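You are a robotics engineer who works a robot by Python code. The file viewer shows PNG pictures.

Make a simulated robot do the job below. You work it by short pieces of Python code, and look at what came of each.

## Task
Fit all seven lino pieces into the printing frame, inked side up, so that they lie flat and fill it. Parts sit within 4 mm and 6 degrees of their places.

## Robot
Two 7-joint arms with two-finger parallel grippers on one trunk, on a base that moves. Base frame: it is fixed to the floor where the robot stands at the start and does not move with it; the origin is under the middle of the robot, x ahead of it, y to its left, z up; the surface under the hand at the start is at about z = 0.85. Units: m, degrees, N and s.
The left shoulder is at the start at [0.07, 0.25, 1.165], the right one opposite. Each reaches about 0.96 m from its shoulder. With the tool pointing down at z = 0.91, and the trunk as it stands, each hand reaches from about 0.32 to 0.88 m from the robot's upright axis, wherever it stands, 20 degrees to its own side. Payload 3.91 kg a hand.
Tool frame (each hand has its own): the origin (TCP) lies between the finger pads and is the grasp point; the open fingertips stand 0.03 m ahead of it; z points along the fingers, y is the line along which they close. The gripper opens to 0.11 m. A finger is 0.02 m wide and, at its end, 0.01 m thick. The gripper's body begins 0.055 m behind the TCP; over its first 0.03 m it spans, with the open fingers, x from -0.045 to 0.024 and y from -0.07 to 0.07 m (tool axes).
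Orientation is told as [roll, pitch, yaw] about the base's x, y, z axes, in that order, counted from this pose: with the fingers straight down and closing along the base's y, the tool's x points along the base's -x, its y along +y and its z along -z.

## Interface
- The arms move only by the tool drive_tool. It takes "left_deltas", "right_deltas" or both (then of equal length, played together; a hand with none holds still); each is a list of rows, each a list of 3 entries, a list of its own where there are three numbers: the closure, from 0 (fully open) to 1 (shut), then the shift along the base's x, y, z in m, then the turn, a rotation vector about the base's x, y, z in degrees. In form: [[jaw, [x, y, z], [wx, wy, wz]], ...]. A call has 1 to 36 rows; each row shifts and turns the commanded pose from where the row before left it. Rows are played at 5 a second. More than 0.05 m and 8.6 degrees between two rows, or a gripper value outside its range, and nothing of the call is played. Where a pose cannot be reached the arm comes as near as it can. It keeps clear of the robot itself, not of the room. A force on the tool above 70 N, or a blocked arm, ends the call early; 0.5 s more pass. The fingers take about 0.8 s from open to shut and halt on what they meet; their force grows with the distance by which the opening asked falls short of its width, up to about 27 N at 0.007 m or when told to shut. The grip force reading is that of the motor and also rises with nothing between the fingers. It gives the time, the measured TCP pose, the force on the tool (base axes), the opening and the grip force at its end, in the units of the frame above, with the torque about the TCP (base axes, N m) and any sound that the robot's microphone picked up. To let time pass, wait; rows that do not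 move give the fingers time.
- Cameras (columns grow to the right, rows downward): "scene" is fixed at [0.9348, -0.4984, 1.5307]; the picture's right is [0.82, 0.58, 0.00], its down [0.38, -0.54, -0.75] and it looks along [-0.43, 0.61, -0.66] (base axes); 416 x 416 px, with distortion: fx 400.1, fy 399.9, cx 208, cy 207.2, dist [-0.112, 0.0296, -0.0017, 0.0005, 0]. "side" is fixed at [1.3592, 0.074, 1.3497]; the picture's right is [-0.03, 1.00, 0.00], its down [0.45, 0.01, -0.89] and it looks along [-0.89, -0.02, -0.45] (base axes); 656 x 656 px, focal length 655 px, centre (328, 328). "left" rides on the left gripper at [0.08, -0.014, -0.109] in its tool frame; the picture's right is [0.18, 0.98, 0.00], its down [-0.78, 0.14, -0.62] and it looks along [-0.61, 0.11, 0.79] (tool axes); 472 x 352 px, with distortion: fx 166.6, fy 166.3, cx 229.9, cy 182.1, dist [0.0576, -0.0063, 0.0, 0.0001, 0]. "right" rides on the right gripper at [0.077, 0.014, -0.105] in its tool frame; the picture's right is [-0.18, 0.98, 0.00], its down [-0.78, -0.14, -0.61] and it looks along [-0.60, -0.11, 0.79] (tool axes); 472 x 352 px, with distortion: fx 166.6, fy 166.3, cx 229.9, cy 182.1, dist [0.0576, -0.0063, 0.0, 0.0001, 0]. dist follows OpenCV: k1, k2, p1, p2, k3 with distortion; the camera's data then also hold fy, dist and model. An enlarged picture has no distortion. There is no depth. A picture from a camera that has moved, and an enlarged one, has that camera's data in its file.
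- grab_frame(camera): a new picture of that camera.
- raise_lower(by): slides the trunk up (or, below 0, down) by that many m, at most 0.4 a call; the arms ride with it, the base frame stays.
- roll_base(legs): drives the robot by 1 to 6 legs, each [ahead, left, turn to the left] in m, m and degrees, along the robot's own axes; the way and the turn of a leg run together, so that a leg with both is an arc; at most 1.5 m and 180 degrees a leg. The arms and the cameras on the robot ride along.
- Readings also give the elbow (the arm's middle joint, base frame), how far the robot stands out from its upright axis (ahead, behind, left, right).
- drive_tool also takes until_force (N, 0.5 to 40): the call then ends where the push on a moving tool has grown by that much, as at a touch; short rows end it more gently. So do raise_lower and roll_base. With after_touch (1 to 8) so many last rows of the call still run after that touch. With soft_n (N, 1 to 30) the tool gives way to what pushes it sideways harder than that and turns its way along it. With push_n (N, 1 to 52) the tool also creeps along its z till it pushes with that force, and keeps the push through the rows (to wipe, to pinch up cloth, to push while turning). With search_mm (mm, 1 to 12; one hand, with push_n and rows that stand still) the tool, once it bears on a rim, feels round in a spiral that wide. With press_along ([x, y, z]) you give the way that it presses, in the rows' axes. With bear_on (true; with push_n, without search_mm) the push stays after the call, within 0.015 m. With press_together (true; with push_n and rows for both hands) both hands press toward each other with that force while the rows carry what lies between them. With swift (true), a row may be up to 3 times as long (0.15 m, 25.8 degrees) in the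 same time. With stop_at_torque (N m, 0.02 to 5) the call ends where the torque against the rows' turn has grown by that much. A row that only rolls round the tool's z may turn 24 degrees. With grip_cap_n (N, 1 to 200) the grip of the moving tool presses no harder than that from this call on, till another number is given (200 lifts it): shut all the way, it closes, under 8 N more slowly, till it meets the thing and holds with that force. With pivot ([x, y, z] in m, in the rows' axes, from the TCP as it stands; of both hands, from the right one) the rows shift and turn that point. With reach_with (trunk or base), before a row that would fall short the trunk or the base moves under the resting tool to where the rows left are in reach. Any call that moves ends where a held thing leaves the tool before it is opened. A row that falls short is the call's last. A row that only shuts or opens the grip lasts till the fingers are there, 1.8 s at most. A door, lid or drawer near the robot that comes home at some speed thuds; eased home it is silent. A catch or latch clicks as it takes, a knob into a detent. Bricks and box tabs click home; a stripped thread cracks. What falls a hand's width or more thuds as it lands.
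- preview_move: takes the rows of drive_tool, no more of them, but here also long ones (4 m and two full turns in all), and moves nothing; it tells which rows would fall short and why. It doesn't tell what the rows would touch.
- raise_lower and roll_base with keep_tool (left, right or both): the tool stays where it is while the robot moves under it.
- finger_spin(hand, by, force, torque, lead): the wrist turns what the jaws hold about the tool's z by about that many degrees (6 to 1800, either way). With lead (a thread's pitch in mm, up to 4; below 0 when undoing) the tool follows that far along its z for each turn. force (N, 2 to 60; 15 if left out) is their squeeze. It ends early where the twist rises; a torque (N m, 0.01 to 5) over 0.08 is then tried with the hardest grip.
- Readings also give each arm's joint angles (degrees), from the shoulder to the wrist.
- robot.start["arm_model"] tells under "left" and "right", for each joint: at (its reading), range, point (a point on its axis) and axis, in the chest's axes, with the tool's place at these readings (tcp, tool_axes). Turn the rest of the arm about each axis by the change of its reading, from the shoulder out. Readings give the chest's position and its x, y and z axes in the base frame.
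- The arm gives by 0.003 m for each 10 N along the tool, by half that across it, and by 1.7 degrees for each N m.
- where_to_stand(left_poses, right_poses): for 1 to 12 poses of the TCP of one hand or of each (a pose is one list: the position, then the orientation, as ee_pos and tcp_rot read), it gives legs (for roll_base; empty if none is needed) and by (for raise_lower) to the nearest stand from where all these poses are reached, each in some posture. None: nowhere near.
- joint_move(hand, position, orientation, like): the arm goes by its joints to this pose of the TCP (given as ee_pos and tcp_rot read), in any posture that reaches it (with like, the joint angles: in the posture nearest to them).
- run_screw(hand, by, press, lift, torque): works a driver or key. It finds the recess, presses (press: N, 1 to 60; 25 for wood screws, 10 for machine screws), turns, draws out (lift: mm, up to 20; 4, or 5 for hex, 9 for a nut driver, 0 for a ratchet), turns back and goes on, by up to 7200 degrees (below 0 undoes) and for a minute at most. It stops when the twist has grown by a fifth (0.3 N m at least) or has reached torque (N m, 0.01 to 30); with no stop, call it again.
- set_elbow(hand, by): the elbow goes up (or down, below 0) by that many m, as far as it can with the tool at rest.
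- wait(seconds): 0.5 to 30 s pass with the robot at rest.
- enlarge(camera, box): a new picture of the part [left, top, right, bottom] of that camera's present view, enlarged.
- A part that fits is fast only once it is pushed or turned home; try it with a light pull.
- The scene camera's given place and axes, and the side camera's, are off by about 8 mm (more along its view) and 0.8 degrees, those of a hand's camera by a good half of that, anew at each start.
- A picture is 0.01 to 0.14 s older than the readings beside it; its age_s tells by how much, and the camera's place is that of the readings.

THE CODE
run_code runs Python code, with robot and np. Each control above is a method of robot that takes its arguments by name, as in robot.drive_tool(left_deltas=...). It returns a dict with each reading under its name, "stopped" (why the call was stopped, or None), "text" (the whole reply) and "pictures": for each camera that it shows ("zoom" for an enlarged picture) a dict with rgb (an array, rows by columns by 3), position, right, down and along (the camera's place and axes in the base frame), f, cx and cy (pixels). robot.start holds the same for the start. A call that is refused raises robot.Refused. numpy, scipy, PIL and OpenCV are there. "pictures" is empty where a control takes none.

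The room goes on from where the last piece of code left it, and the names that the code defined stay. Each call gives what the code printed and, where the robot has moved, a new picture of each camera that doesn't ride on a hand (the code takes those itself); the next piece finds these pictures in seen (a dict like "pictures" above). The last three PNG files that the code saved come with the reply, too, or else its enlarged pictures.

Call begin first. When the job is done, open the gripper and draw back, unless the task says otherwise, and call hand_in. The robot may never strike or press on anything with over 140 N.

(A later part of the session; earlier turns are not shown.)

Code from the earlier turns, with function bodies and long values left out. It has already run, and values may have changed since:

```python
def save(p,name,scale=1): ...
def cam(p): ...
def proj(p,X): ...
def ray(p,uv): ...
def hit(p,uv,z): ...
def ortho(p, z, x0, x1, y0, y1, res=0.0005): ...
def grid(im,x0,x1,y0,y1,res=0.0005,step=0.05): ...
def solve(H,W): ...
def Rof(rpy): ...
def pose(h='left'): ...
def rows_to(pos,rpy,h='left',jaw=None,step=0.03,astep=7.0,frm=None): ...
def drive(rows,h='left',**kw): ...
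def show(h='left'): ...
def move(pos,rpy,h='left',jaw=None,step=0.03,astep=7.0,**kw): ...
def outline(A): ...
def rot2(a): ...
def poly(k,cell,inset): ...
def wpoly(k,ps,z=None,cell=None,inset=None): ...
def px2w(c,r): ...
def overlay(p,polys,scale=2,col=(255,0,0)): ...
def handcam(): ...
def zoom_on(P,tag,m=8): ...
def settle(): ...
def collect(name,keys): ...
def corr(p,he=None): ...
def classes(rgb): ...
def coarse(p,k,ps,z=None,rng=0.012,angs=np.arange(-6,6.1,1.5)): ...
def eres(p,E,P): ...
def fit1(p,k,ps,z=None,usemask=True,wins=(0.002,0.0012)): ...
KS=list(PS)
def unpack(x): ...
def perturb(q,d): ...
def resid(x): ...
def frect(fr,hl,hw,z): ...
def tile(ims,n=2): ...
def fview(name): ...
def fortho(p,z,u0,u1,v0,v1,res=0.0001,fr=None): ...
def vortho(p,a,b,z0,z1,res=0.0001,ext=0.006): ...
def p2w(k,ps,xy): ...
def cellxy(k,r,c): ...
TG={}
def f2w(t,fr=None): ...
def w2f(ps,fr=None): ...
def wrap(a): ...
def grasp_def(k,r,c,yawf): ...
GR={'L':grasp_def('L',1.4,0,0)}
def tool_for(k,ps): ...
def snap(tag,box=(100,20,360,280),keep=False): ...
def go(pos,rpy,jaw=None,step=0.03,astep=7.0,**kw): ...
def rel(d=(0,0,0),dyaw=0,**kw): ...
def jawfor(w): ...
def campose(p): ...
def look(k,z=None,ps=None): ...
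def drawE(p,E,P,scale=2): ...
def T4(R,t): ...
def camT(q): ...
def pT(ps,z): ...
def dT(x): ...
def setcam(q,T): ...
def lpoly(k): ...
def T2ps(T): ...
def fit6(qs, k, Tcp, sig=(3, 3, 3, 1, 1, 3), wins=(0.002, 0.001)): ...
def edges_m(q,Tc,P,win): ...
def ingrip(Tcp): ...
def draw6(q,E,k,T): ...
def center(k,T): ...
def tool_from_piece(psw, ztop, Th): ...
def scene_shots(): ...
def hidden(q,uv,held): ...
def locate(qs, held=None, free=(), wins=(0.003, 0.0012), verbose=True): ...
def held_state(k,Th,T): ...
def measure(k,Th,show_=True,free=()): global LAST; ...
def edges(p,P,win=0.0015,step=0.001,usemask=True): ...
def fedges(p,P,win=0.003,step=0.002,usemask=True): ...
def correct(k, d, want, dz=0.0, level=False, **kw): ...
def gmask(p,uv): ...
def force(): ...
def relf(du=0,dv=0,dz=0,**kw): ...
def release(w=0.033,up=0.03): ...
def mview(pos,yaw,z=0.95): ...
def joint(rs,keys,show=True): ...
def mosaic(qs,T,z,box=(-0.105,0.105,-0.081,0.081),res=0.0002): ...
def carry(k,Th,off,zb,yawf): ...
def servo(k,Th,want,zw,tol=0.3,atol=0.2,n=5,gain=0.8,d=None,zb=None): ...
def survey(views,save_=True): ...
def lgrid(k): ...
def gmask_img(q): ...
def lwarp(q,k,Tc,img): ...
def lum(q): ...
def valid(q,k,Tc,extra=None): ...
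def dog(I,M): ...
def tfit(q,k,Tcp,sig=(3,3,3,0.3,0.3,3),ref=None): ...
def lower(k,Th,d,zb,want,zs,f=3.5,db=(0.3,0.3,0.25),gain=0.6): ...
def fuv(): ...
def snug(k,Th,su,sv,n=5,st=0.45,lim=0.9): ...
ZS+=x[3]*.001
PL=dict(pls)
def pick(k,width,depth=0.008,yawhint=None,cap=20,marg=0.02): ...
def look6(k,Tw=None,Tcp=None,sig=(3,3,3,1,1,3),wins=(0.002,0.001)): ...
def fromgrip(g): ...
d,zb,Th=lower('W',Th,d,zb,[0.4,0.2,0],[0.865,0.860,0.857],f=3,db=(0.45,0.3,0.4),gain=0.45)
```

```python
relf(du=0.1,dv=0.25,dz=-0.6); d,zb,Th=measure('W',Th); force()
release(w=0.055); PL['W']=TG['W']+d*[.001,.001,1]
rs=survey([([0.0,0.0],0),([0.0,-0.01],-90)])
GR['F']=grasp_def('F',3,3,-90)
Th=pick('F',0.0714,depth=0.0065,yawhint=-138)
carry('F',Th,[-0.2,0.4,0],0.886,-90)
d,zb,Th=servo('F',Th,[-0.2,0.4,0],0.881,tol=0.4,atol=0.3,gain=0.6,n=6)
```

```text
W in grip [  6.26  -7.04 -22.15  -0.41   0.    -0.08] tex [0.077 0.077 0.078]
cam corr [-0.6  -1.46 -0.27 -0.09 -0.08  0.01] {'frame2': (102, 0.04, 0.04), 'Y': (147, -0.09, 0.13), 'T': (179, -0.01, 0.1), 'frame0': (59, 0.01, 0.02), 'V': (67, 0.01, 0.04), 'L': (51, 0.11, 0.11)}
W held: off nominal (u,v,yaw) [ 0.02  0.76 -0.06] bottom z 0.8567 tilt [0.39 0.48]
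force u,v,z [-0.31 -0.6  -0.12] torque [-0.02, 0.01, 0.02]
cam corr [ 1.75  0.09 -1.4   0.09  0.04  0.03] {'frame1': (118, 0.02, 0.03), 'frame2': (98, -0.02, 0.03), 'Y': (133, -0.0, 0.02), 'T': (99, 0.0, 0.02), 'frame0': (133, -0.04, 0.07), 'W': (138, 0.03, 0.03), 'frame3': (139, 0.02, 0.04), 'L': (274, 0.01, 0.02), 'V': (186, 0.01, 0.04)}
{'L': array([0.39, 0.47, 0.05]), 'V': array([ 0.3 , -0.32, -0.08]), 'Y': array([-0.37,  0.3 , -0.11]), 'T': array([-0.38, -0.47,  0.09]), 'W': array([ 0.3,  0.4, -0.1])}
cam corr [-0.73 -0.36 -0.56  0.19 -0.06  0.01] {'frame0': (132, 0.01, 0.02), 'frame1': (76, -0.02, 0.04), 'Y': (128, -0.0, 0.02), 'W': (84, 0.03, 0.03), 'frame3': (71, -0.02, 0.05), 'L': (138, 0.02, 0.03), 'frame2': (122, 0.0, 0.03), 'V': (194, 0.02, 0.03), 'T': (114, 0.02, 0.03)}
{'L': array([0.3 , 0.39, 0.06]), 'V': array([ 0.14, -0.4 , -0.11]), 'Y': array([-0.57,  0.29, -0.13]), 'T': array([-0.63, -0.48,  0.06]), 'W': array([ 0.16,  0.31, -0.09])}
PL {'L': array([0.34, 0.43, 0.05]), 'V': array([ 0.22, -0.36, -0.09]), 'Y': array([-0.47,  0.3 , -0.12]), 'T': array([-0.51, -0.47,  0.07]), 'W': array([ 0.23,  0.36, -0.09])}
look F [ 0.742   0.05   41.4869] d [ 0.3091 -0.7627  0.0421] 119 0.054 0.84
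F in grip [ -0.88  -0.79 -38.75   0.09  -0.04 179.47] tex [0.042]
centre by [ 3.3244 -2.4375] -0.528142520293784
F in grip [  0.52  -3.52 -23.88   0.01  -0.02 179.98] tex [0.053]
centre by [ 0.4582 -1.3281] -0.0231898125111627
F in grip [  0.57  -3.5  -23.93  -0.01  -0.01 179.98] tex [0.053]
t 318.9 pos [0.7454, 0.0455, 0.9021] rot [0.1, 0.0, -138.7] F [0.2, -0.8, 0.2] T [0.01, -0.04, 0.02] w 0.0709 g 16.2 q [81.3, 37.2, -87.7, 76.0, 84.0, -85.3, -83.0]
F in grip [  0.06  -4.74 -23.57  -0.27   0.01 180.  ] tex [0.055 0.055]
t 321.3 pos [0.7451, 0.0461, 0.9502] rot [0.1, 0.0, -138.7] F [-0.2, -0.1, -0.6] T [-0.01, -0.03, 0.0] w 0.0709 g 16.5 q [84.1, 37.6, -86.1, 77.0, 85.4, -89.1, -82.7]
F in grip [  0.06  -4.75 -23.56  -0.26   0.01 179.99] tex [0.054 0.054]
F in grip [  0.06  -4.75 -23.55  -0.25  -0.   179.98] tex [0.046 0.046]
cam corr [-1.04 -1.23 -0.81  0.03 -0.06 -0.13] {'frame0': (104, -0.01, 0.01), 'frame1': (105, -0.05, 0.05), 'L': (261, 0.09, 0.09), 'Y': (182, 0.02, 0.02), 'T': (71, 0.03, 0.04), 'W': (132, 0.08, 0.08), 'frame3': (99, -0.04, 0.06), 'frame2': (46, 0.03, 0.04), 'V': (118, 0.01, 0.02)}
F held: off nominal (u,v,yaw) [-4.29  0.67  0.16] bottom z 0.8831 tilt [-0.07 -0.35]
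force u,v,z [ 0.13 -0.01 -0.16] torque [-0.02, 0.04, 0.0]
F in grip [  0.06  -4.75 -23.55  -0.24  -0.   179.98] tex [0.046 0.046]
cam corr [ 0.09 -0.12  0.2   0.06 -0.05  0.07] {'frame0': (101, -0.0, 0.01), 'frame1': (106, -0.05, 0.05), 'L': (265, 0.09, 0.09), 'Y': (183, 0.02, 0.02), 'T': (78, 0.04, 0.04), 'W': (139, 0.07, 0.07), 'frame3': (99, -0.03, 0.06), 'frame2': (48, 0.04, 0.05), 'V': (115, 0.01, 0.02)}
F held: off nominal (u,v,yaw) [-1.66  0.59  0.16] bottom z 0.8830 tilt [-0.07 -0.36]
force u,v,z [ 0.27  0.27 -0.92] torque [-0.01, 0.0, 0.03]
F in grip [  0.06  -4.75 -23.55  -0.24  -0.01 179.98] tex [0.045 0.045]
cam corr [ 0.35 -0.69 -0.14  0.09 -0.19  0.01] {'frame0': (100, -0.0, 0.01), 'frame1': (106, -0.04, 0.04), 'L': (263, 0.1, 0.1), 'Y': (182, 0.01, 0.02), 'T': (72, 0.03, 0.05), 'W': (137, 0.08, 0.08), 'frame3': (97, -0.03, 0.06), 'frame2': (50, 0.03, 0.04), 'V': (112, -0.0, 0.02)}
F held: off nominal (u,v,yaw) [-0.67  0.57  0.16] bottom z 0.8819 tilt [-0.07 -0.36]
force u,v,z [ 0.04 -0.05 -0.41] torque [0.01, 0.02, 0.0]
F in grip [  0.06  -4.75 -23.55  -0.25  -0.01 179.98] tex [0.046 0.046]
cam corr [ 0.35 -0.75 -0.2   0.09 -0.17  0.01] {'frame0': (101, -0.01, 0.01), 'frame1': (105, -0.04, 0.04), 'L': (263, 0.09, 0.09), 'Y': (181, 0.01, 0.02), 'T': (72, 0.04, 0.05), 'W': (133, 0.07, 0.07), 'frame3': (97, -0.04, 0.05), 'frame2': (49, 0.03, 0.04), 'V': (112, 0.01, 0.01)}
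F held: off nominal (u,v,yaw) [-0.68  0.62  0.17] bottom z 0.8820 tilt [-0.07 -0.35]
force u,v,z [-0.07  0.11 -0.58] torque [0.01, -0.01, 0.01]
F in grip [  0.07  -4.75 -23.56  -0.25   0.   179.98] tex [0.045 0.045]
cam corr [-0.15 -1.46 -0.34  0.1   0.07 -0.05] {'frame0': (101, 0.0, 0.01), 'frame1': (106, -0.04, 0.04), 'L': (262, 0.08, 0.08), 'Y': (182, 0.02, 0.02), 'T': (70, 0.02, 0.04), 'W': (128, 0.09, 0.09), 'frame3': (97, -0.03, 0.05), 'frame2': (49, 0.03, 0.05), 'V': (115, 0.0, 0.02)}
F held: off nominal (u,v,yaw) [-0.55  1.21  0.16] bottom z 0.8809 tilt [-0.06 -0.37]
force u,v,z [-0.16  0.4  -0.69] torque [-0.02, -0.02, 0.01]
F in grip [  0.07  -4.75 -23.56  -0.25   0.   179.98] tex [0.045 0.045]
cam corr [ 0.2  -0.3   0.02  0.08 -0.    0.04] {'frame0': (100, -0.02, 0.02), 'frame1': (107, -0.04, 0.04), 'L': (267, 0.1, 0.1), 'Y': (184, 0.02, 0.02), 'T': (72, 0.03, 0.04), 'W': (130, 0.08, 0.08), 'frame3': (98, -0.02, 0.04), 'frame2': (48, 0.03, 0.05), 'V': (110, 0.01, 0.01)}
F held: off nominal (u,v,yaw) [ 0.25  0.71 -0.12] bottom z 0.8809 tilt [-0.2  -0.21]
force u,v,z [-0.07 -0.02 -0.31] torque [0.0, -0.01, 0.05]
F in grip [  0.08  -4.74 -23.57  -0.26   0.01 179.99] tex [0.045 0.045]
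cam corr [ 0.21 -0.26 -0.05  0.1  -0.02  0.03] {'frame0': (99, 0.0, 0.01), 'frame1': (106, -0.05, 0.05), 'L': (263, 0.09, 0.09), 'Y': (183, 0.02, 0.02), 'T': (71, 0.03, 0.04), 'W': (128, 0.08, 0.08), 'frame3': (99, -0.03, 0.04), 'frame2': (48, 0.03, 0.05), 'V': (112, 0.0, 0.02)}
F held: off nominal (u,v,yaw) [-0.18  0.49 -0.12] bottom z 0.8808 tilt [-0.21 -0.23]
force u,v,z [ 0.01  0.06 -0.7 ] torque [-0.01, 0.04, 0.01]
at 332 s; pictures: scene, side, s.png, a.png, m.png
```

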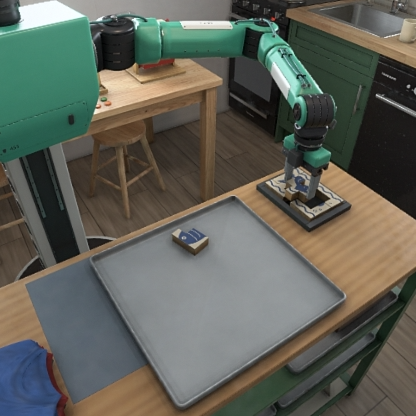

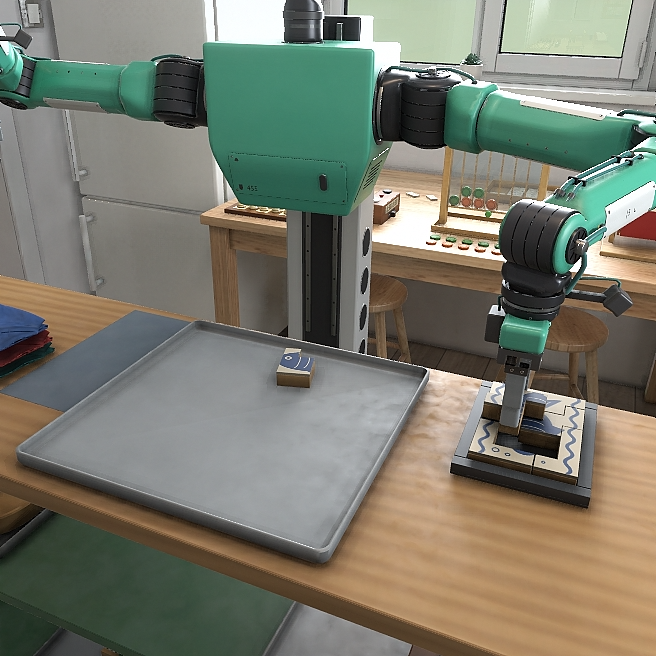

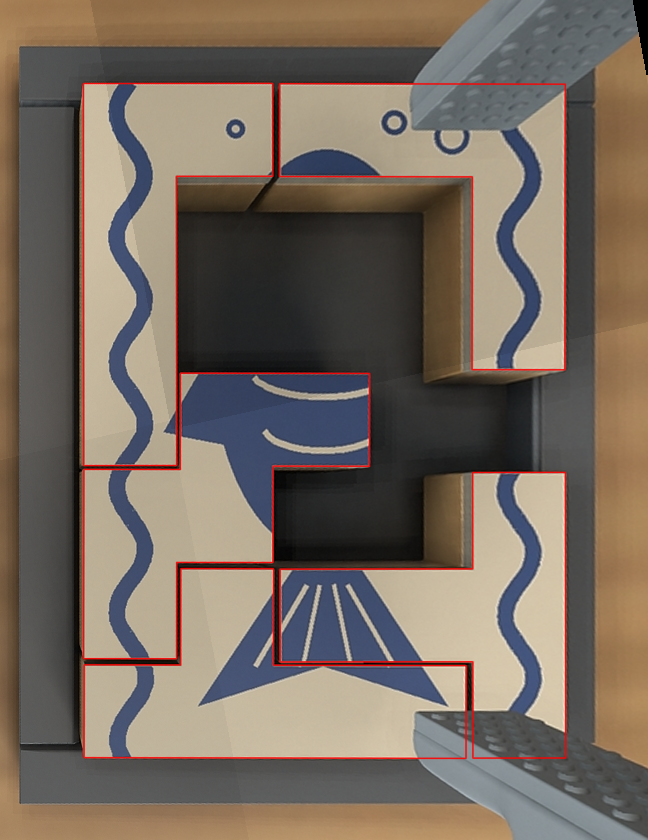

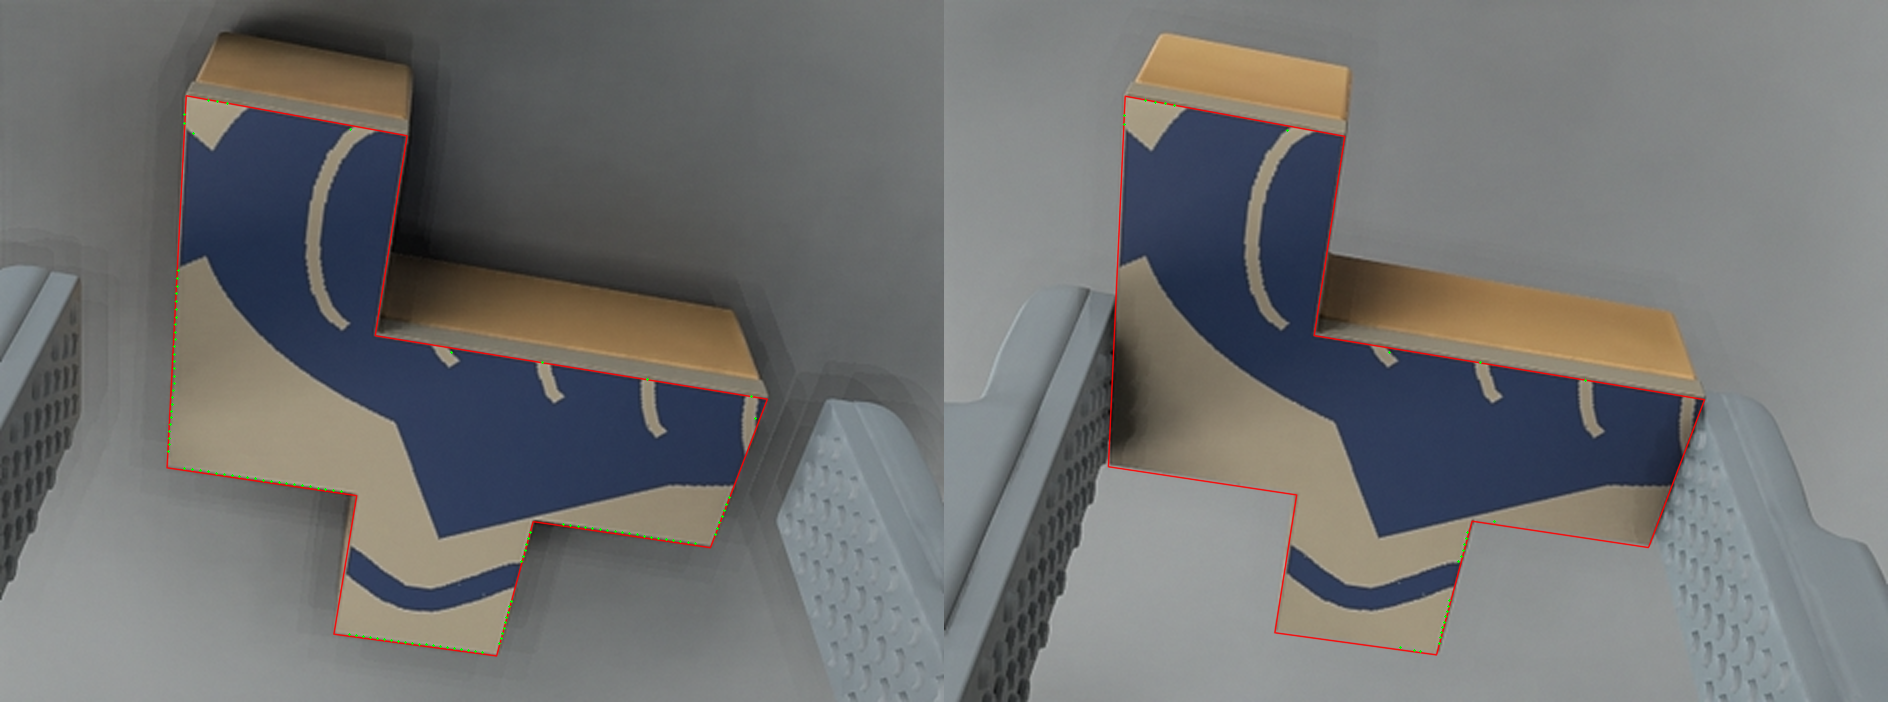

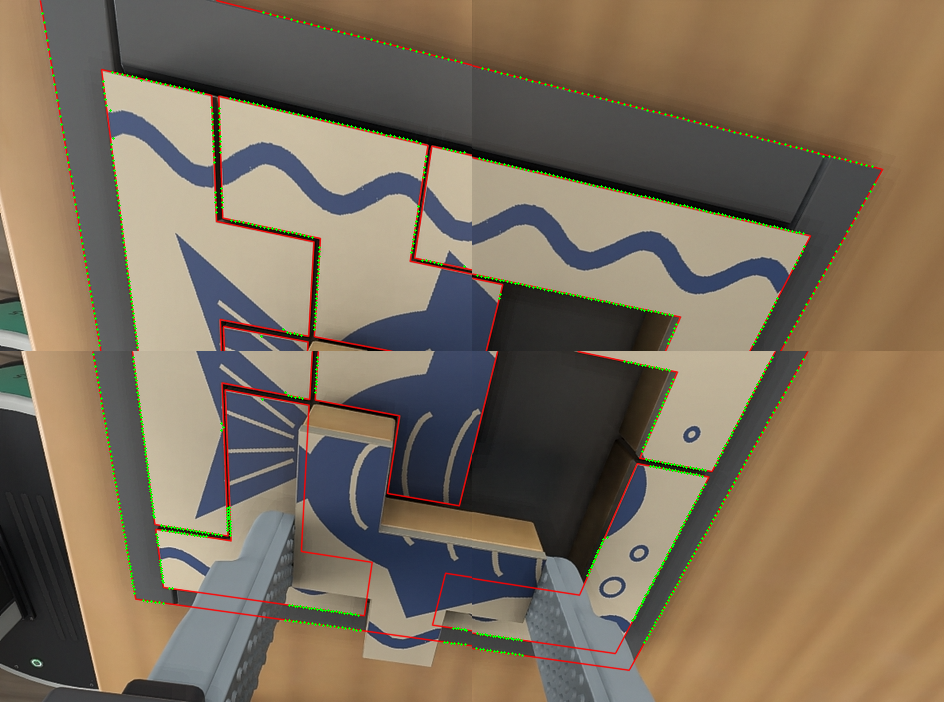

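```python
d,zb,Th=lower('F',Th,d,zb,[-0.2,0.35,0],[0.876,0.870,0.8635],f=3,db=(0.45,0.35,0.4),gain=0.45)
```

```text
F in grip [  0.08  -4.74 -23.57  -0.26   0.01 179.99] tex [0.046 0.046]
cam corr [-0.75 -0.62 -1.02  0.06  0.03 -0.04] {'frame0': (94, -0.01, 0.01), 'frame1': (109, -0.04, 0.04), 'L': (275, 0.09, 0.09), 'Y': (183, 0.01, 0.02), 'T': (68, 0.03, 0.04), 'W': (131, 0.08, 0.08), 'frame3': (103, -0.03, 0.05), 'frame2': (50, 0.04, 0.04), 'V': (114, 0.01, 0.01)}
F held: off nominal (u,v,yaw) [-0.53  0.18 -0.12] bottom z 0.8759 tilt [-0.19 -0.2 ]
force u,v,z [-0.14  0.24 -0.17] torque [-0.01, -0.03, 0.01]
F in grip [  0.08  -4.74 -23.57  -0.26   0.01 179.99] tex [0.047 0.046]
cam corr [-0.1  -0.69  0.76 -0.02 -0.02 -0.04] {'frame0': (90, 0.0, 0.01), 'frame1': (110, -0.03, 0.03), 'L': (283, 0.09, 0.09), 'Y': (184, 0.01, 0.02), 'T': (65, 0.03, 0.05), 'W': (130, 0.08, 0.08), 'frame3': (105, -0.03, 0.05), 'frame2': (49, 0.04, 0.05), 'V': (114, -0.0, 0.02)}
F held: off nominal (u,v,yaw) [-0.41 -0.5  -0.12] bottom z 0.8699 tilt [-0.2  -0.21]
force u,v,z [-0.04 -0.15 -0.62] torque [0.01, -0.01, 0.02]
F in grip [  0.08  -4.74 -23.57  -0.26   0.01 179.99] tex [0.047 0.047]
cam corr [ 0.17 -1.81 -0.28  0.04 -0.15 -0.03] {'frame0': (91, -0.0, 0.01), 'frame1': (111, -0.03, 0.03), 'L': (289, 0.1, 0.1), 'Y': (180, 0.01, 0.02), 'T': (61, 0.02, 0.05), 'W': (126, 0.05, 0.06), 'frame3': (105, -0.02, 0.05), 'frame2': (50, 0.03, 0.06), 'V': (114, 0.0, 0.02)}
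F held: off nominal (u,v,yaw) [-0.13  0.62 -0.12] bottom z 0.8637 tilt [-0.22 -0.22]
force u,v,z [ 0.01  0.22 -0.57] torque [0.04, -0.02, 0.02]
at 337 s; pictures: scene, side, m.png
```

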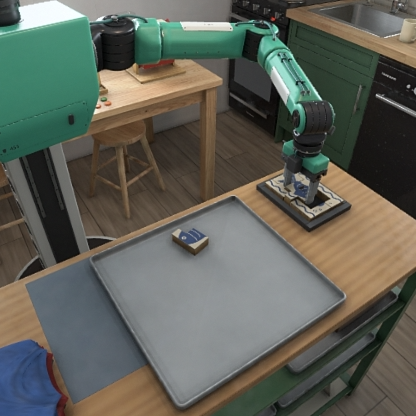

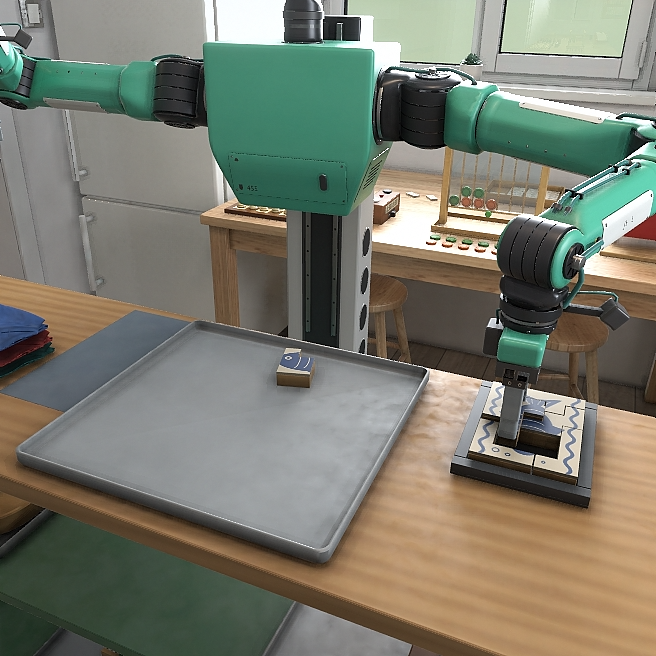

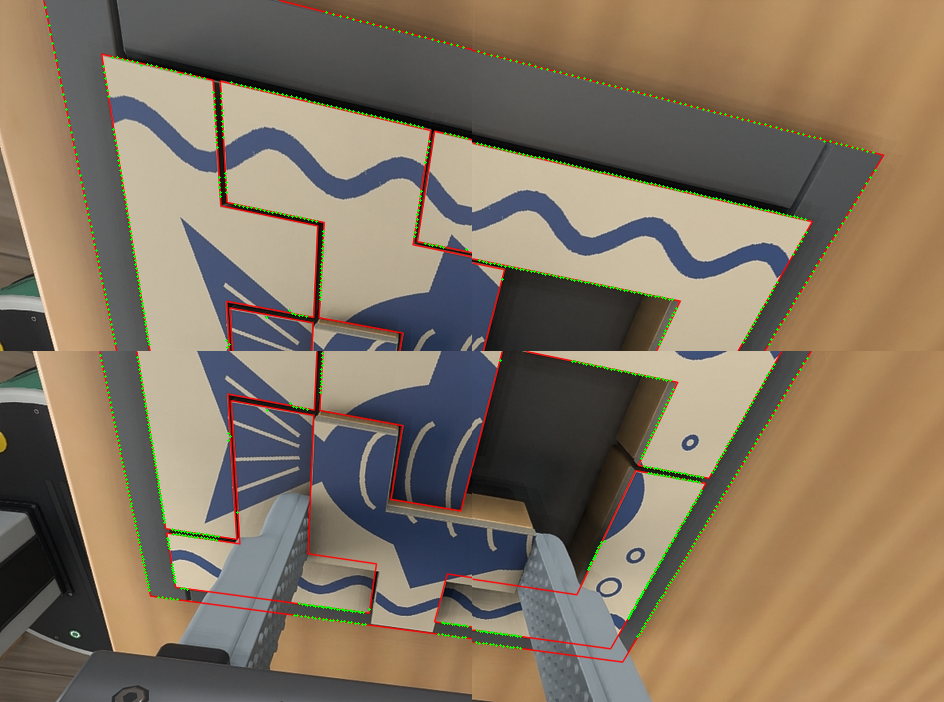

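```python
relf(dv=-0.3,dz=-0.7); d,zb,Th=measure('F',Th); force()
drive([[jawfor(0.0735),[0,0,0],[0,0,0]]]*2); release(w=0.078); PL['F']=TG['F']+d*[.001,.001,1]
rs=survey([([0.0,-0.01],-90),([0.02,0.0],0)])
```

```text
F in grip [  0.08  -4.74 -23.57  -0.26   0.01 179.99] tex [0.047 0.046]
cam corr [-0.02 -1.92 -0.28  0.05 -0.15 -0.03] {'frame0': (90, -0.01, 0.01), 'frame1': (110, -0.03, 0.04), 'L': (291, 0.09, 0.09), 'Y': (181, 0.01, 0.02), 'T': (60, 0.03, 0.04), 'W': (126, 0.04, 0.05), 'frame3': (105, -0.01, 0.03), 'frame2': (50, -0.0, 0.04), 'V': (114, 0.01, 0.02)}
F held: off nominal (u,v,yaw) [-0.59  0.46 -0.11] bottom z 0.8636 tilt [-0.21 -0.22]
force u,v,z [ 0.34  0.19 -0.43] torque [0.02, 0.01, 0.0]
cam corr [-1.54 -1.26 -0.2   0.14 -0.08  0.02] {'frame1': (74, -0.01, 0.03), 'Y': (123, -0.01, 0.02), 'W': (87, 0.04, 0.04), 'frame3': (71, -0.02, 0.03), 'L': (142, 0.02, 0.03), 'frame2': (124, 0.01, 0.03), 'V': (199, 0.05, 0.05), 'T': (116, 0.04, 0.04), 'F': (127, 0.01, 0.03)}
{'L': array([0.27, 0.4 , 0.07]), 'V': array([ 0.11, -0.38, -0.16]), 'Y': array([-0.58,  0.23, -0.08]), 'T': array([-0.67, -0.47,  0.1 ]), 'W': array([0.15, 0.42, 0.06]), 'F': array([-0.62,  0.34, -0.22])}
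cam corr [ 0.42 -0.49 -0.01  0.06 -0.05  0.09] {'frame2': (82, -0.02, 0.03), 'Y': (223, 0.03, 0.04), 'T': (116, 0.01, 0.03), 'F': (108, 0.02, 0.03), 'frame0': (130, 0.01, 0.04), 'frame1': (33, 0.04, 0.04), 'W': (93, 0.01, 0.01), 'frame3': (126, 0.01, 0.03), 'L': (265, 0.02, 0.02), 'V': (184, 0.0, 0.03)}
{'L': array([0.37, 0.45, 0.09]), 'V': array([ 0.27, -0.31, -0.09]), 'Y': array([-0.43,  0.26, -0.09]), 'T': array([-0.37, -0.48,  0.1 ]), 'W': array([0.41, 0.48, 0.01]), 'F': array([-0.45,  0.4 , -0.16])}
PL {'L': array([0.32, 0.43, 0.08]), 'V': array([ 0.19, -0.35, -0.13]), 'Y': array([-0.5 ,  0.25, -0.08]), 'T': array([-0.52, -0.47,  0.1 ]), 'W': array([0.28, 0.45, 0.04]), 'F': array([-0.54,  0.37, -0.19])}
at 348 s; pictures: scene, side, m.png, s.png
```

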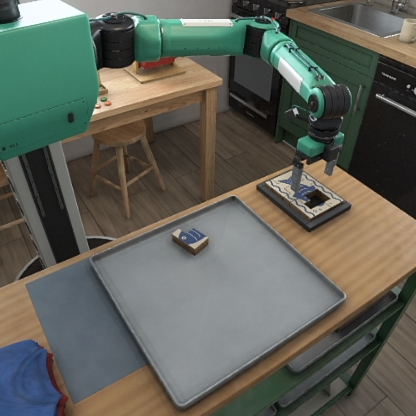

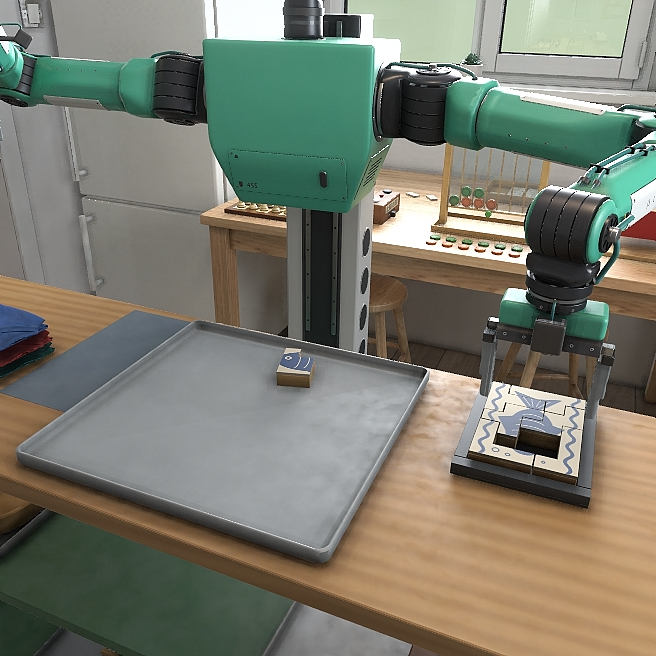

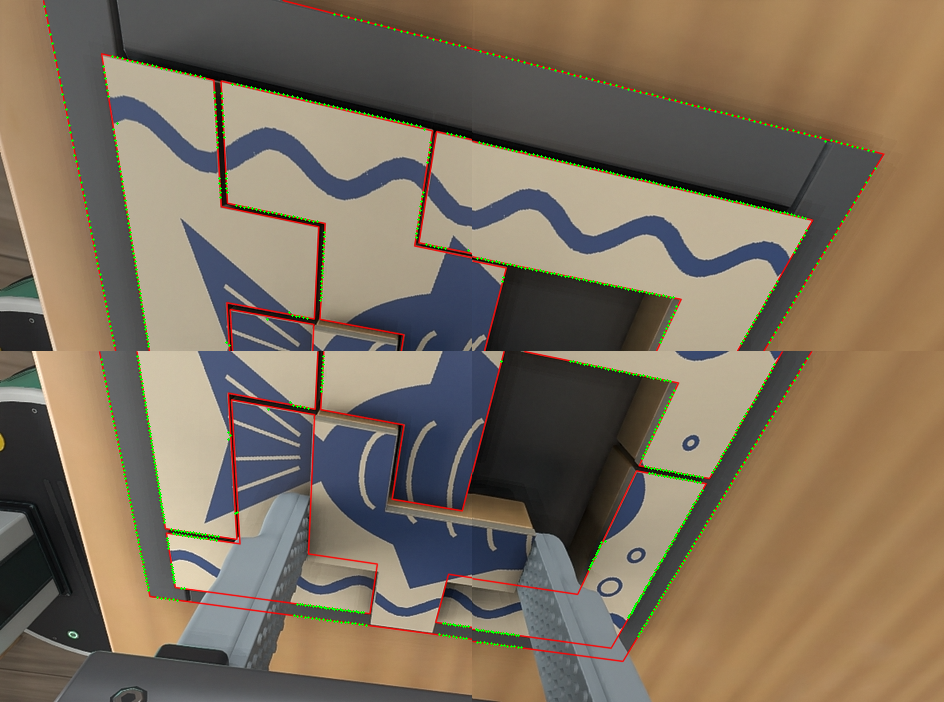

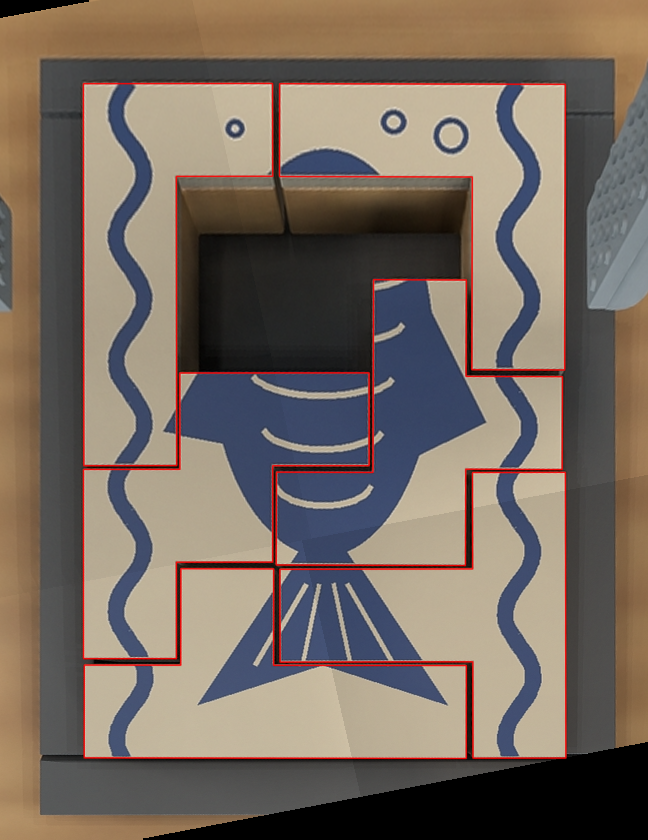

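```python
GR['P']=grasp_def('P',1.5,1.75,90)
Th=pick('P',0.0473,depth=0.0065,yawhint=-5)
carry('P',Th,[0.25,0.35,0],0.886,90)
d,zb,Th=servo('P',Th,[0.25,0.35,0],0.881,tol=0.33,atol=0.3,gain=0.6,n=7)
```

```text
look P [ 0.5415  0.0053 -5.5318] d [ 0.4367 -1.6217  0.0538] 114 0.087 0.83
P in grip [  4.29  -3.73 -39.38  -0.35  -0.24  -0.35] tex [0.03]
centre by [ 5.3447 -1.8503] -0.35370675245465577
P in grip [ -0.72  -2.94 -23.29  -0.03   0.04   0.14] tex [0.032]
centre by [ 0.432  -0.5811] 0.14378331958985768
t 357.6 pos [0.5453, 0.0096, 0.9013] rot [0.2, 0.1, -5.7] F [-0.1, 0.2, -0.7] T [0.01, 0.01, -0.02] w 0.0471 g 16.1 q [78.0, 42.7, -88.4, 112.7, 79.3, -87.5, 81.2]
P in grip [ -1.08  -2.29 -23.09  -0.19  -0.08   0.13] tex [0.048 0.053]
t 360.1 pos [0.5441, 0.0075, 0.9495] rot [0.2, 0.1, -5.7] F [-0.4, 0.9, -0.8] T [0.01, -0.02, -0.04] w 0.0471 g 16.3 q [81.5, 42.9, -85.2, 113.7, 83.8, -91.7, 81.5]
P in grip [ -1.08  -2.3  -23.07  -0.2   -0.09   0.14] tex [0.053 0.053]
P in grip [ -1.08  -2.3  -23.09  -0.22  -0.15   0.13] tex [0.105 0.105 0.105]
cam corr [ 0.74 -0.39 -0.58 -0.12 -0.07 -0.13] {'frame3': (94, -0.02, 0.03), 'V': (123, 0.02, 0.02), 'F': (94, -0.0, 0.04), 'frame1': (99, 0.07, 0.07), 'T': (106, -0.01, 0.04), 'frame0': (65, 0.03, 0.04), 'L': (23, -0.03, 0.07), 'W': (54, 0.01, 0.04), 'Y': (191, -0.03, 0.05)}
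P held: off nominal (u,v,yaw) [-4.33  1.11  0.3 ] bottom z 0.8838 tilt [-0.04 -0.15]
force u,v,z [ 0.06 -0.1  -0.34] torque [0.01, 0.02, 0.01]
P in grip [ -1.08  -2.3  -23.08  -0.23  -0.15   0.13] tex [0.104 0.104 0.104]
cam corr [-0.08  0.17 -0.11 -0.05 -0.1   0.01] {'frame3': (92, -0.03, 0.03), 'V': (119, 0.01, 0.02), 'F': (102, 0.03, 0.04), 'frame1': (99, 0.06, 0.06), 'T': (106, -0.01, 0.04), 'frame0': (67, 0.02, 0.04), 'L': (19, -0.04, 0.07), 'Y': (197, -0.02, 0.04), 'W': (60, 0.01, 0.03)}
P held: off nominal (u,v,yaw) [-2.04  0.64  0.31] bottom z 0.8823 tilt [-0.05 -0.13]
force u,v,z [-0.1  -0.34 -0.76] torque [0.03, -0.01, 0.0]
P in grip [ -1.08  -2.3  -23.08  -0.23  -0.15   0.13] tex [0.107 0.107 0.107]
cam corr [ 0.06  0.91 -0.28  0.04 -0.03  0.03] {'frame3': (89, -0.02, 0.02), 'V': (125, 0.01, 0.02), 'F': (96, -0.01, 0.03), 'frame1': (98, 0.06, 0.06), 'T': (107, -0.01, 0.04), 'frame0': (68, 0.02, 0.04), 'L': (16, 0.01, 0.07), 'Y': (198, -0.02, 0.04), 'W': (68, 0.02, 0.03)}
P held: off nominal (u,v,yaw) [-0.01  0.83 -0.19] bottom z 0.8820 tilt [ 0.   -0.14]
force u,v,z [ 0.15  0.19 -0.14] torque [-0.01, 0.05, 0.02]
P in grip [ -1.08  -2.3  -23.08  -0.23  -0.15   0.13] tex [0.105 0.105 0.105]
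cam corr [-0.16  0.18 -0.28 -0.04 -0.05 -0.07] {'frame3': (85, -0.03, 0.03), 'V': (125, -0.0, 0.02), 'F': (97, -0.01, 0.05), 'frame1': (99, 0.07, 0.07), 'T': (108, -0.02, 0.04), 'frame0': (69, 0.0, 0.04), 'L': (75, 0.07, 0.07), 'Y': (199, -0.02, 0.05), 'W': (66, 0.01, 0.03)}
P held: off nominal (u,v,yaw) [ 0.47 -0.02 -0.22] bottom z 0.8819 tilt [ 0.04 -0.12]
force u,v,z [-0.03 -0.32 -0.62] torque [0.0, 0.04, 0.05]
P in grip [ -1.08  -2.3  -23.08  -0.23  -0.15   0.13] tex [0.106 0.106 0.106]
cam corr [ 0.07 -0.3  -0.3  -0.01 -0.02 -0.04] {'frame3': (87, -0.02, 0.03), 'V': (116, -0.01, 0.02), 'F': (93, 0.03, 0.04), 'frame1': (99, 0.06, 0.06), 'T': (108, -0.02, 0.04), 'frame0': (68, 0.0, 0.04), 'L': (73, 0.06, 0.07), 'Y': (204, -0.02, 0.05), 'W': (70, 0.01, 0.03)}
P held: off nominal (u,v,yaw) [-0.01 -0.11  0.3 ] bottom z 0.8809 tilt [-0.33  0.16]
force u,v,z [-0.   -0.19 -0.48] torque [-0.03, 0.03, -0.02]
P in grip [ -1.08  -2.3  -23.08  -0.23  -0.15   0.13] tex [0.106 0.106 0.106]
cam corr [ 0.13 -0.21 -0.3  -0.01 -0.02 -0.04] {'frame3': (87, -0.03, 0.03), 'V': (117, 0.0, 0.02), 'F': (95, 0.0, 0.04), 'frame1': (99, 0.06, 0.06), 'T': (107, -0.02, 0.04), 'frame0': (67, -0.01, 0.04), 'L': (75, 0.07, 0.07), 'Y': (204, -0.02, 0.05), 'W': (71, 0.01, 0.03)}
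P held: off nominal (u,v,yaw) [0.16 0.47 0.29] bottom z 0.8808 tilt [-0.34  0.16]
force u,v,z [-0.08 -0.15 -0.53] torque [-0.03, -0.01, 0.01]
at 371 s; pictures: scene, side, a.png, m.png
```

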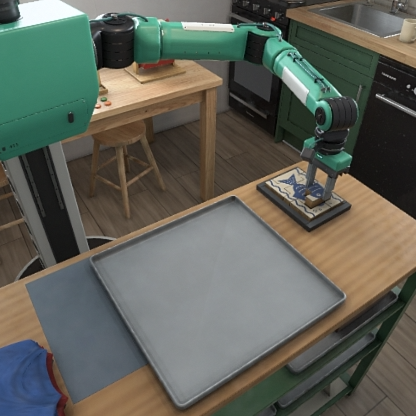

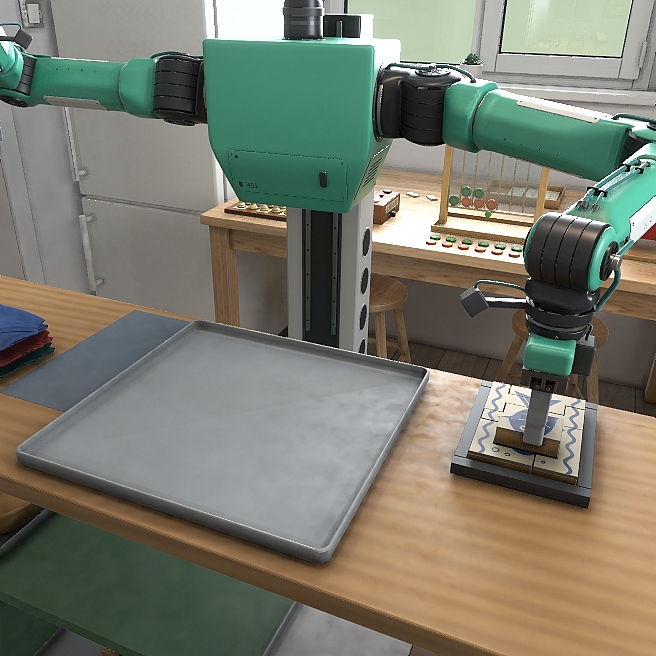

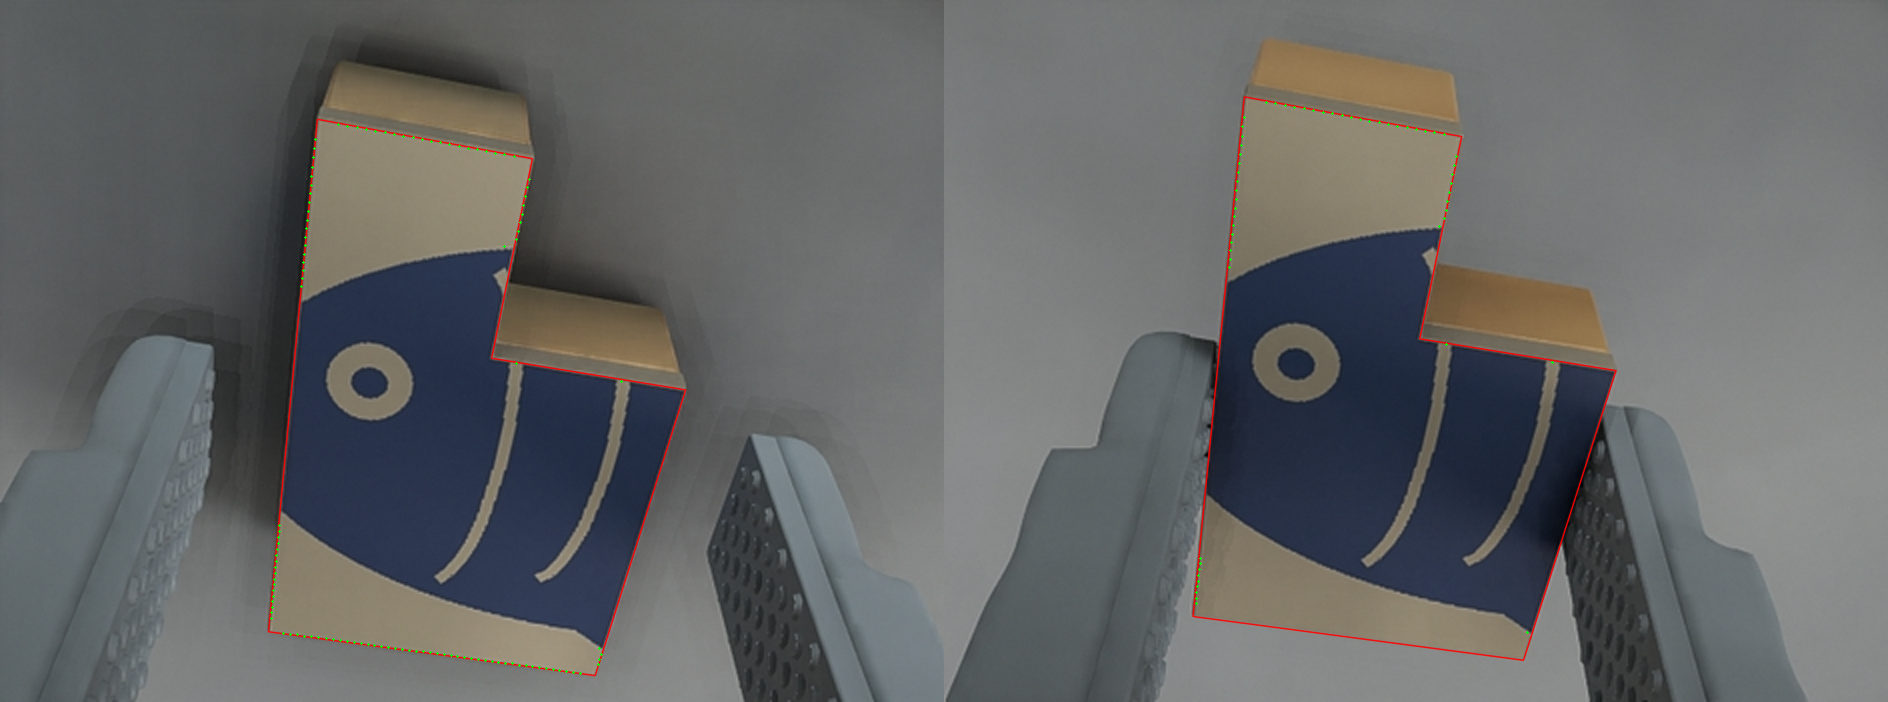

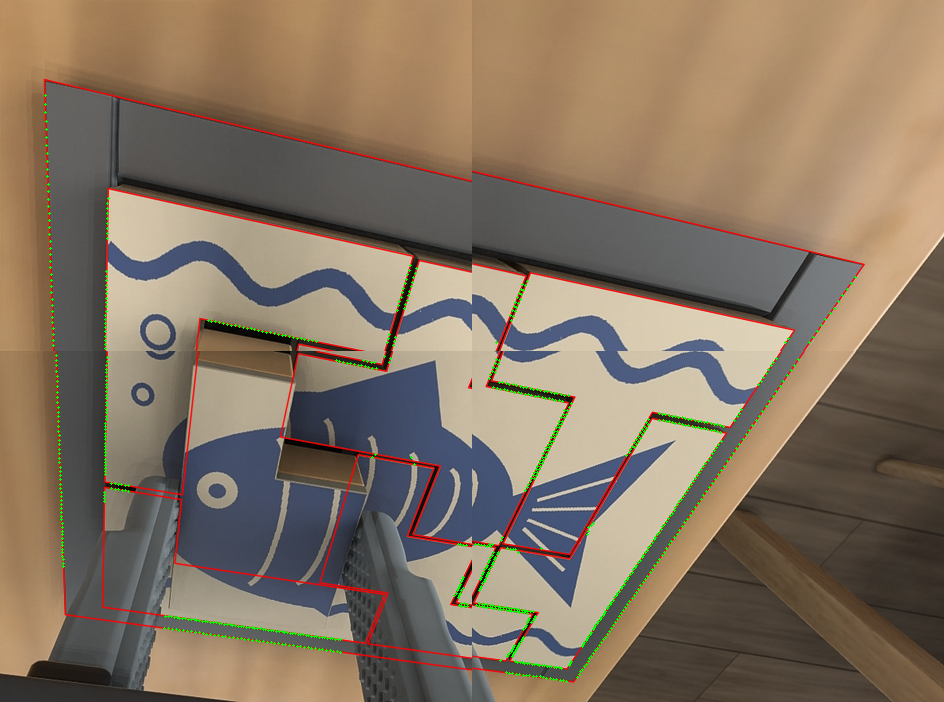

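```python
d,zb,Th=lower('P',Th,d,zb,[0.25,0.35,0],[0.8765,0.870,0.864],f=3,db=(0.45,0.4,0.45),gain=0.45)
```

```text
P in grip [ -1.08  -2.3  -23.09  -0.24  -0.14   0.13] tex [0.105 0.105 0.105]
cam corr [ 0.71 -0.68 -0.92 -0.05 -0.05 -0.07] {'frame3': (86, -0.08, 0.08), 'V': (115, 0.07, 0.09), 'F': (100, 0.05, 0.07), 'frame1': (99, 0.05, 0.05), 'T': (108, -0.01, 0.04), 'frame0': (69, 0.0, 0.04), 'L': (73, 0.05, 0.06), 'Y': (200, -0.03, 0.04), 'W': (68, 0.03, 0.05)}
P held: off nominal (u,v,yaw) [0.7  0.68 0.25] bottom z 0.8770 tilt [-0.37  0.16]
force u,v,z [ 0.05 -0.19 -0.42] torque [-0.04, 0.04, -0.03]
P in grip [ -1.08  -2.3  -23.09  -0.24  -0.14   0.13] tex [0.105 0.105 0.105]
cam corr [ 0.64 -0.43 -0.3  -0.05 -0.08  0.  ] {'frame3': (88, -0.1, 0.1), 'V': (106, 0.07, 0.09), 'F': (105, 0.04, 0.07), 'frame1': (98, 0.06, 0.06), 'T': (108, -0.01, 0.03), 'frame0': (65, 0.01, 0.04), 'L': (65, 0.07, 0.07), 'Y': (200, -0.04, 0.05), 'W': (65, 0.03, 0.03)}
P held: off nominal (u,v,yaw) [0.23 1.01 0.28] bottom z 0.8698 tilt [-0.34  0.16]
force u,v,z [-0.08  0.   -0.26] torque [0.0, 0.04, -0.02]
P in grip [ -1.08  -2.3  -23.08  -0.23  -0.13   0.13] tex [0.103 0.103 0.103]
cam corr [-0.18 -0.06 -1.01 -0.03 -0.08 -0.04] {'frame3': (89, -0.11, 0.11), 'V': (104, 0.08, 0.1), 'F': (106, 0.1, 0.12), 'frame1': (99, 0.07, 0.07), 'T': (106, 0.01, 0.03), 'frame0': (54, 0.01, 0.04), 'L': (66, 0.07, 0.07), 'Y': (192, -0.04, 0.05), 'W': (58, 0.01, 0.04)}
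P held: off nominal (u,v,yaw) [0.13 0.55 0.29] bottom z 0.8636 tilt [-0.34  0.18]
force u,v,z [-0.16 -0.11 -0.58] torque [0.01, -0.02, 0.01]
at 377 s; pictures: scene, side, m.png
```

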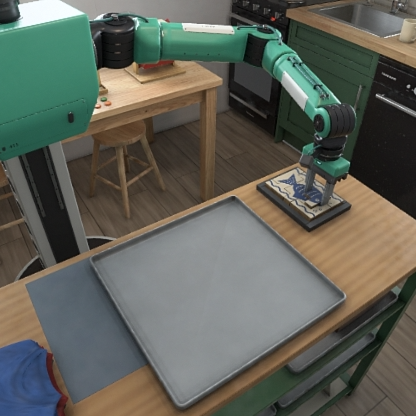

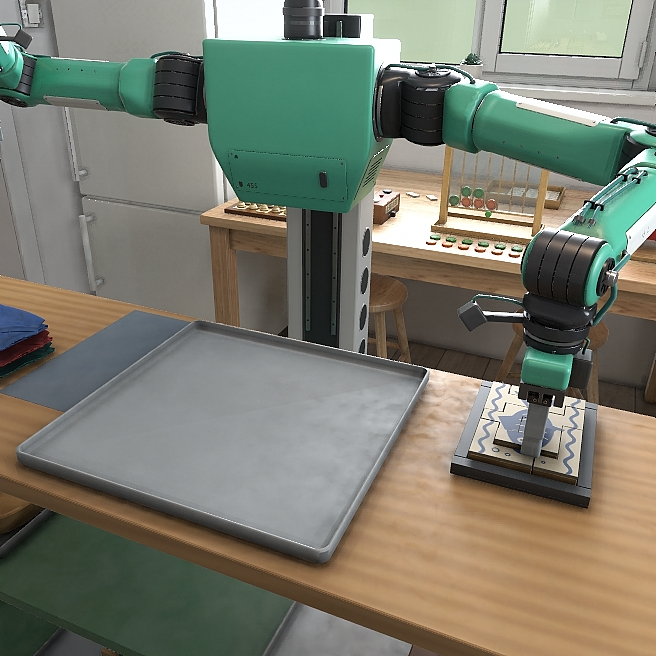

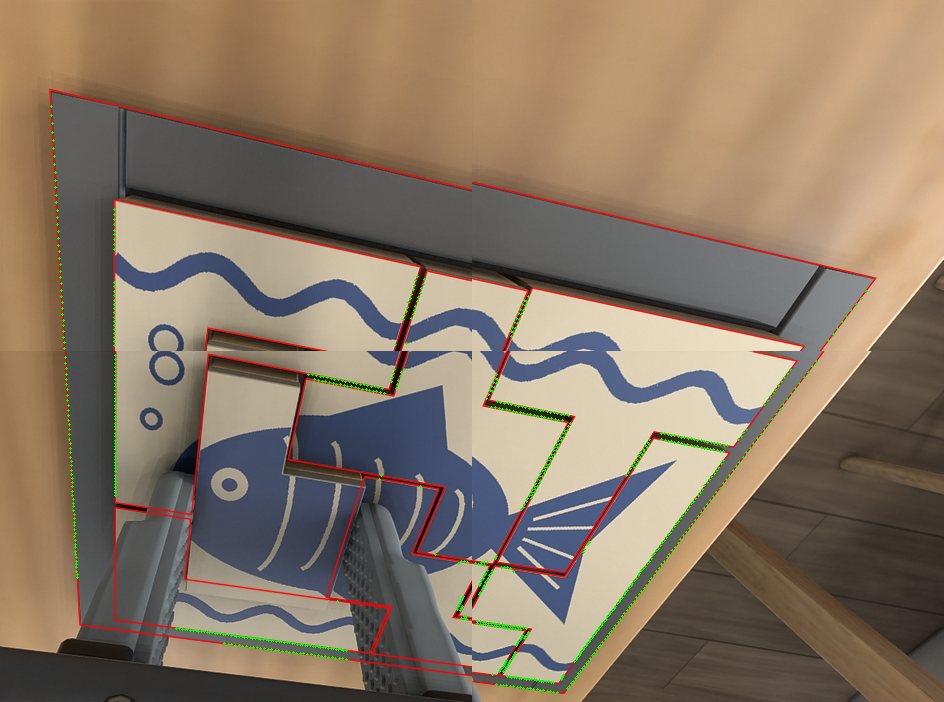

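```python
drive([[jawfor(0.0495),[0,0,0],[0,0,0]]]*2); release(w=0.055); PL['P']=TG['P']+d*[.001,.001,1]
rs=survey([([0.0,0.0],90),([0.02,0.0],0)])
T,pls,ob,qs=rs[-1]
for k in KS:
    Tw=pT(f2w(PL[k]),ZS); q=corr(zoom_on(wpoly(k,f2w(PL[k]),ZS),k,m=6))
    T2,rr,n=tfit(q,k,np.linalg.inv(T)@Tw,sig=(3,3,3,2,2,3)); ps=T2ps(T@T2)
    dd=(w2f([ps[0],ps[1],ps[5]])-TG[k])*[1000,1000,1]; dd[2]=wrap(dd[2])
    print(k,'off',np.round(dd,2),'top z %.4f'%ps[2],'tilt',np.round(ps[3:5],2),round(rr,3))
save(mosaic(qs,T,ZS,res=0.00025),'s.png')
```

```text
cam corr [-0.02 -0.02 -0.07  0.01  0.05  0.01] {'frame3': (71, 0.0, 0.02), 'V': (142, 0.01, 0.02), 'F': (102, -0.01, 0.02), 'P': (105, -0.01, 0.03), 'frame1': (61, 0.0, 0.01), 'T': (92, 0.0, 0.01), 'frame0': (121, 0.01, 0.03), 'L': (167, 0.03, 0.04), 'W': (124, 0.02, 0.03), 'Y': (159, 0.01, 0.02)}
{'L': array([0.37, 0.47, 0.06]), 'V': array([ 0.4 , -0.17, -0.02]), 'Y': array([-0.42,  0.26, -0.09]), 'T': array([-0.42, -0.47,  0.15]), 'W': array([0.31, 0.49, 0.02]), 'F': array([-0.47,  0.22, -0.32]), 'P': array([0.34, 0.18, 0.27])}
cam corr [ 0.73 -0.74  0.09  0.08  0.09  0.  ] {'frame2': (86, -0.01, 0.02), 'Y': (216, 0.02, 0.05), 'T': (122, 0.01, 0.03), 'F': (119, 0.0, 0.03), 'frame0': (131, 0.0, 0.05), 'frame1': (41, 0.04, 0.04), 'W': (95, 0.01, 0.01), 'frame3': (126, 0.01, 0.03), 'L': (285, 0.01, 0.02), 'V': (184, 0.01, 0.03), 'P': (168, -0.0, 0.02)}
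{'L': array([0.37, 0.46, 0.07]), 'V': array([ 0.45, -0.24, -0.02]), 'Y': array([-0.44,  0.28, -0.12]), 'T': array([-0.4 , -0.47,  0.06]), 'W': array([0.41, 0.51, 0.05]), 'F': array([-0.44,  0.26, -0.33]), 'P': array([0.33, 0.16, 0.2 ])}
PL {'L': array([0.37, 0.46, 0.07]), 'V': array([ 0.43, -0.2 , -0.02]), 'Y': array([-0.43,  0.27, -0.11]), 'T': array([-0.41, -0.47,  0.1 ]), 'W': array([0.36, 0.5 , 0.04]), 'F': array([-0.46,  0.24, -0.33]), 'P': array([0.33, 0.17, 0.24])}
L off [0.71 0.56 0.15] top z 0.8784 tilt [ 0.01 -0.18] 0.065
P off [0.9  0.27 0.31] top z 0.8779 tilt [-0.02 -0.07] 0.024
W off [0.54 0.71 0.01] top z 0.8782 tilt [0.04 0.03] 0.028
T off [-0.29 -0.46  0.15] top z 0.8783 tilt [-0.02 -0.04] 0.033
V off [ 0.95 -0.36  0.03] top z 0.8781 tilt [ 0.1  -0.01] 0.047
Y off [-0.59  0.24 -0.09] top z 0.8785 tilt [-0.11  0.01] 0.051
F off [-0.33  0.09 -0.36] top z 0.8784 tilt [ 0.16 -0.21] 0.041
at 387 s; pictures: scene, side, s.png
```

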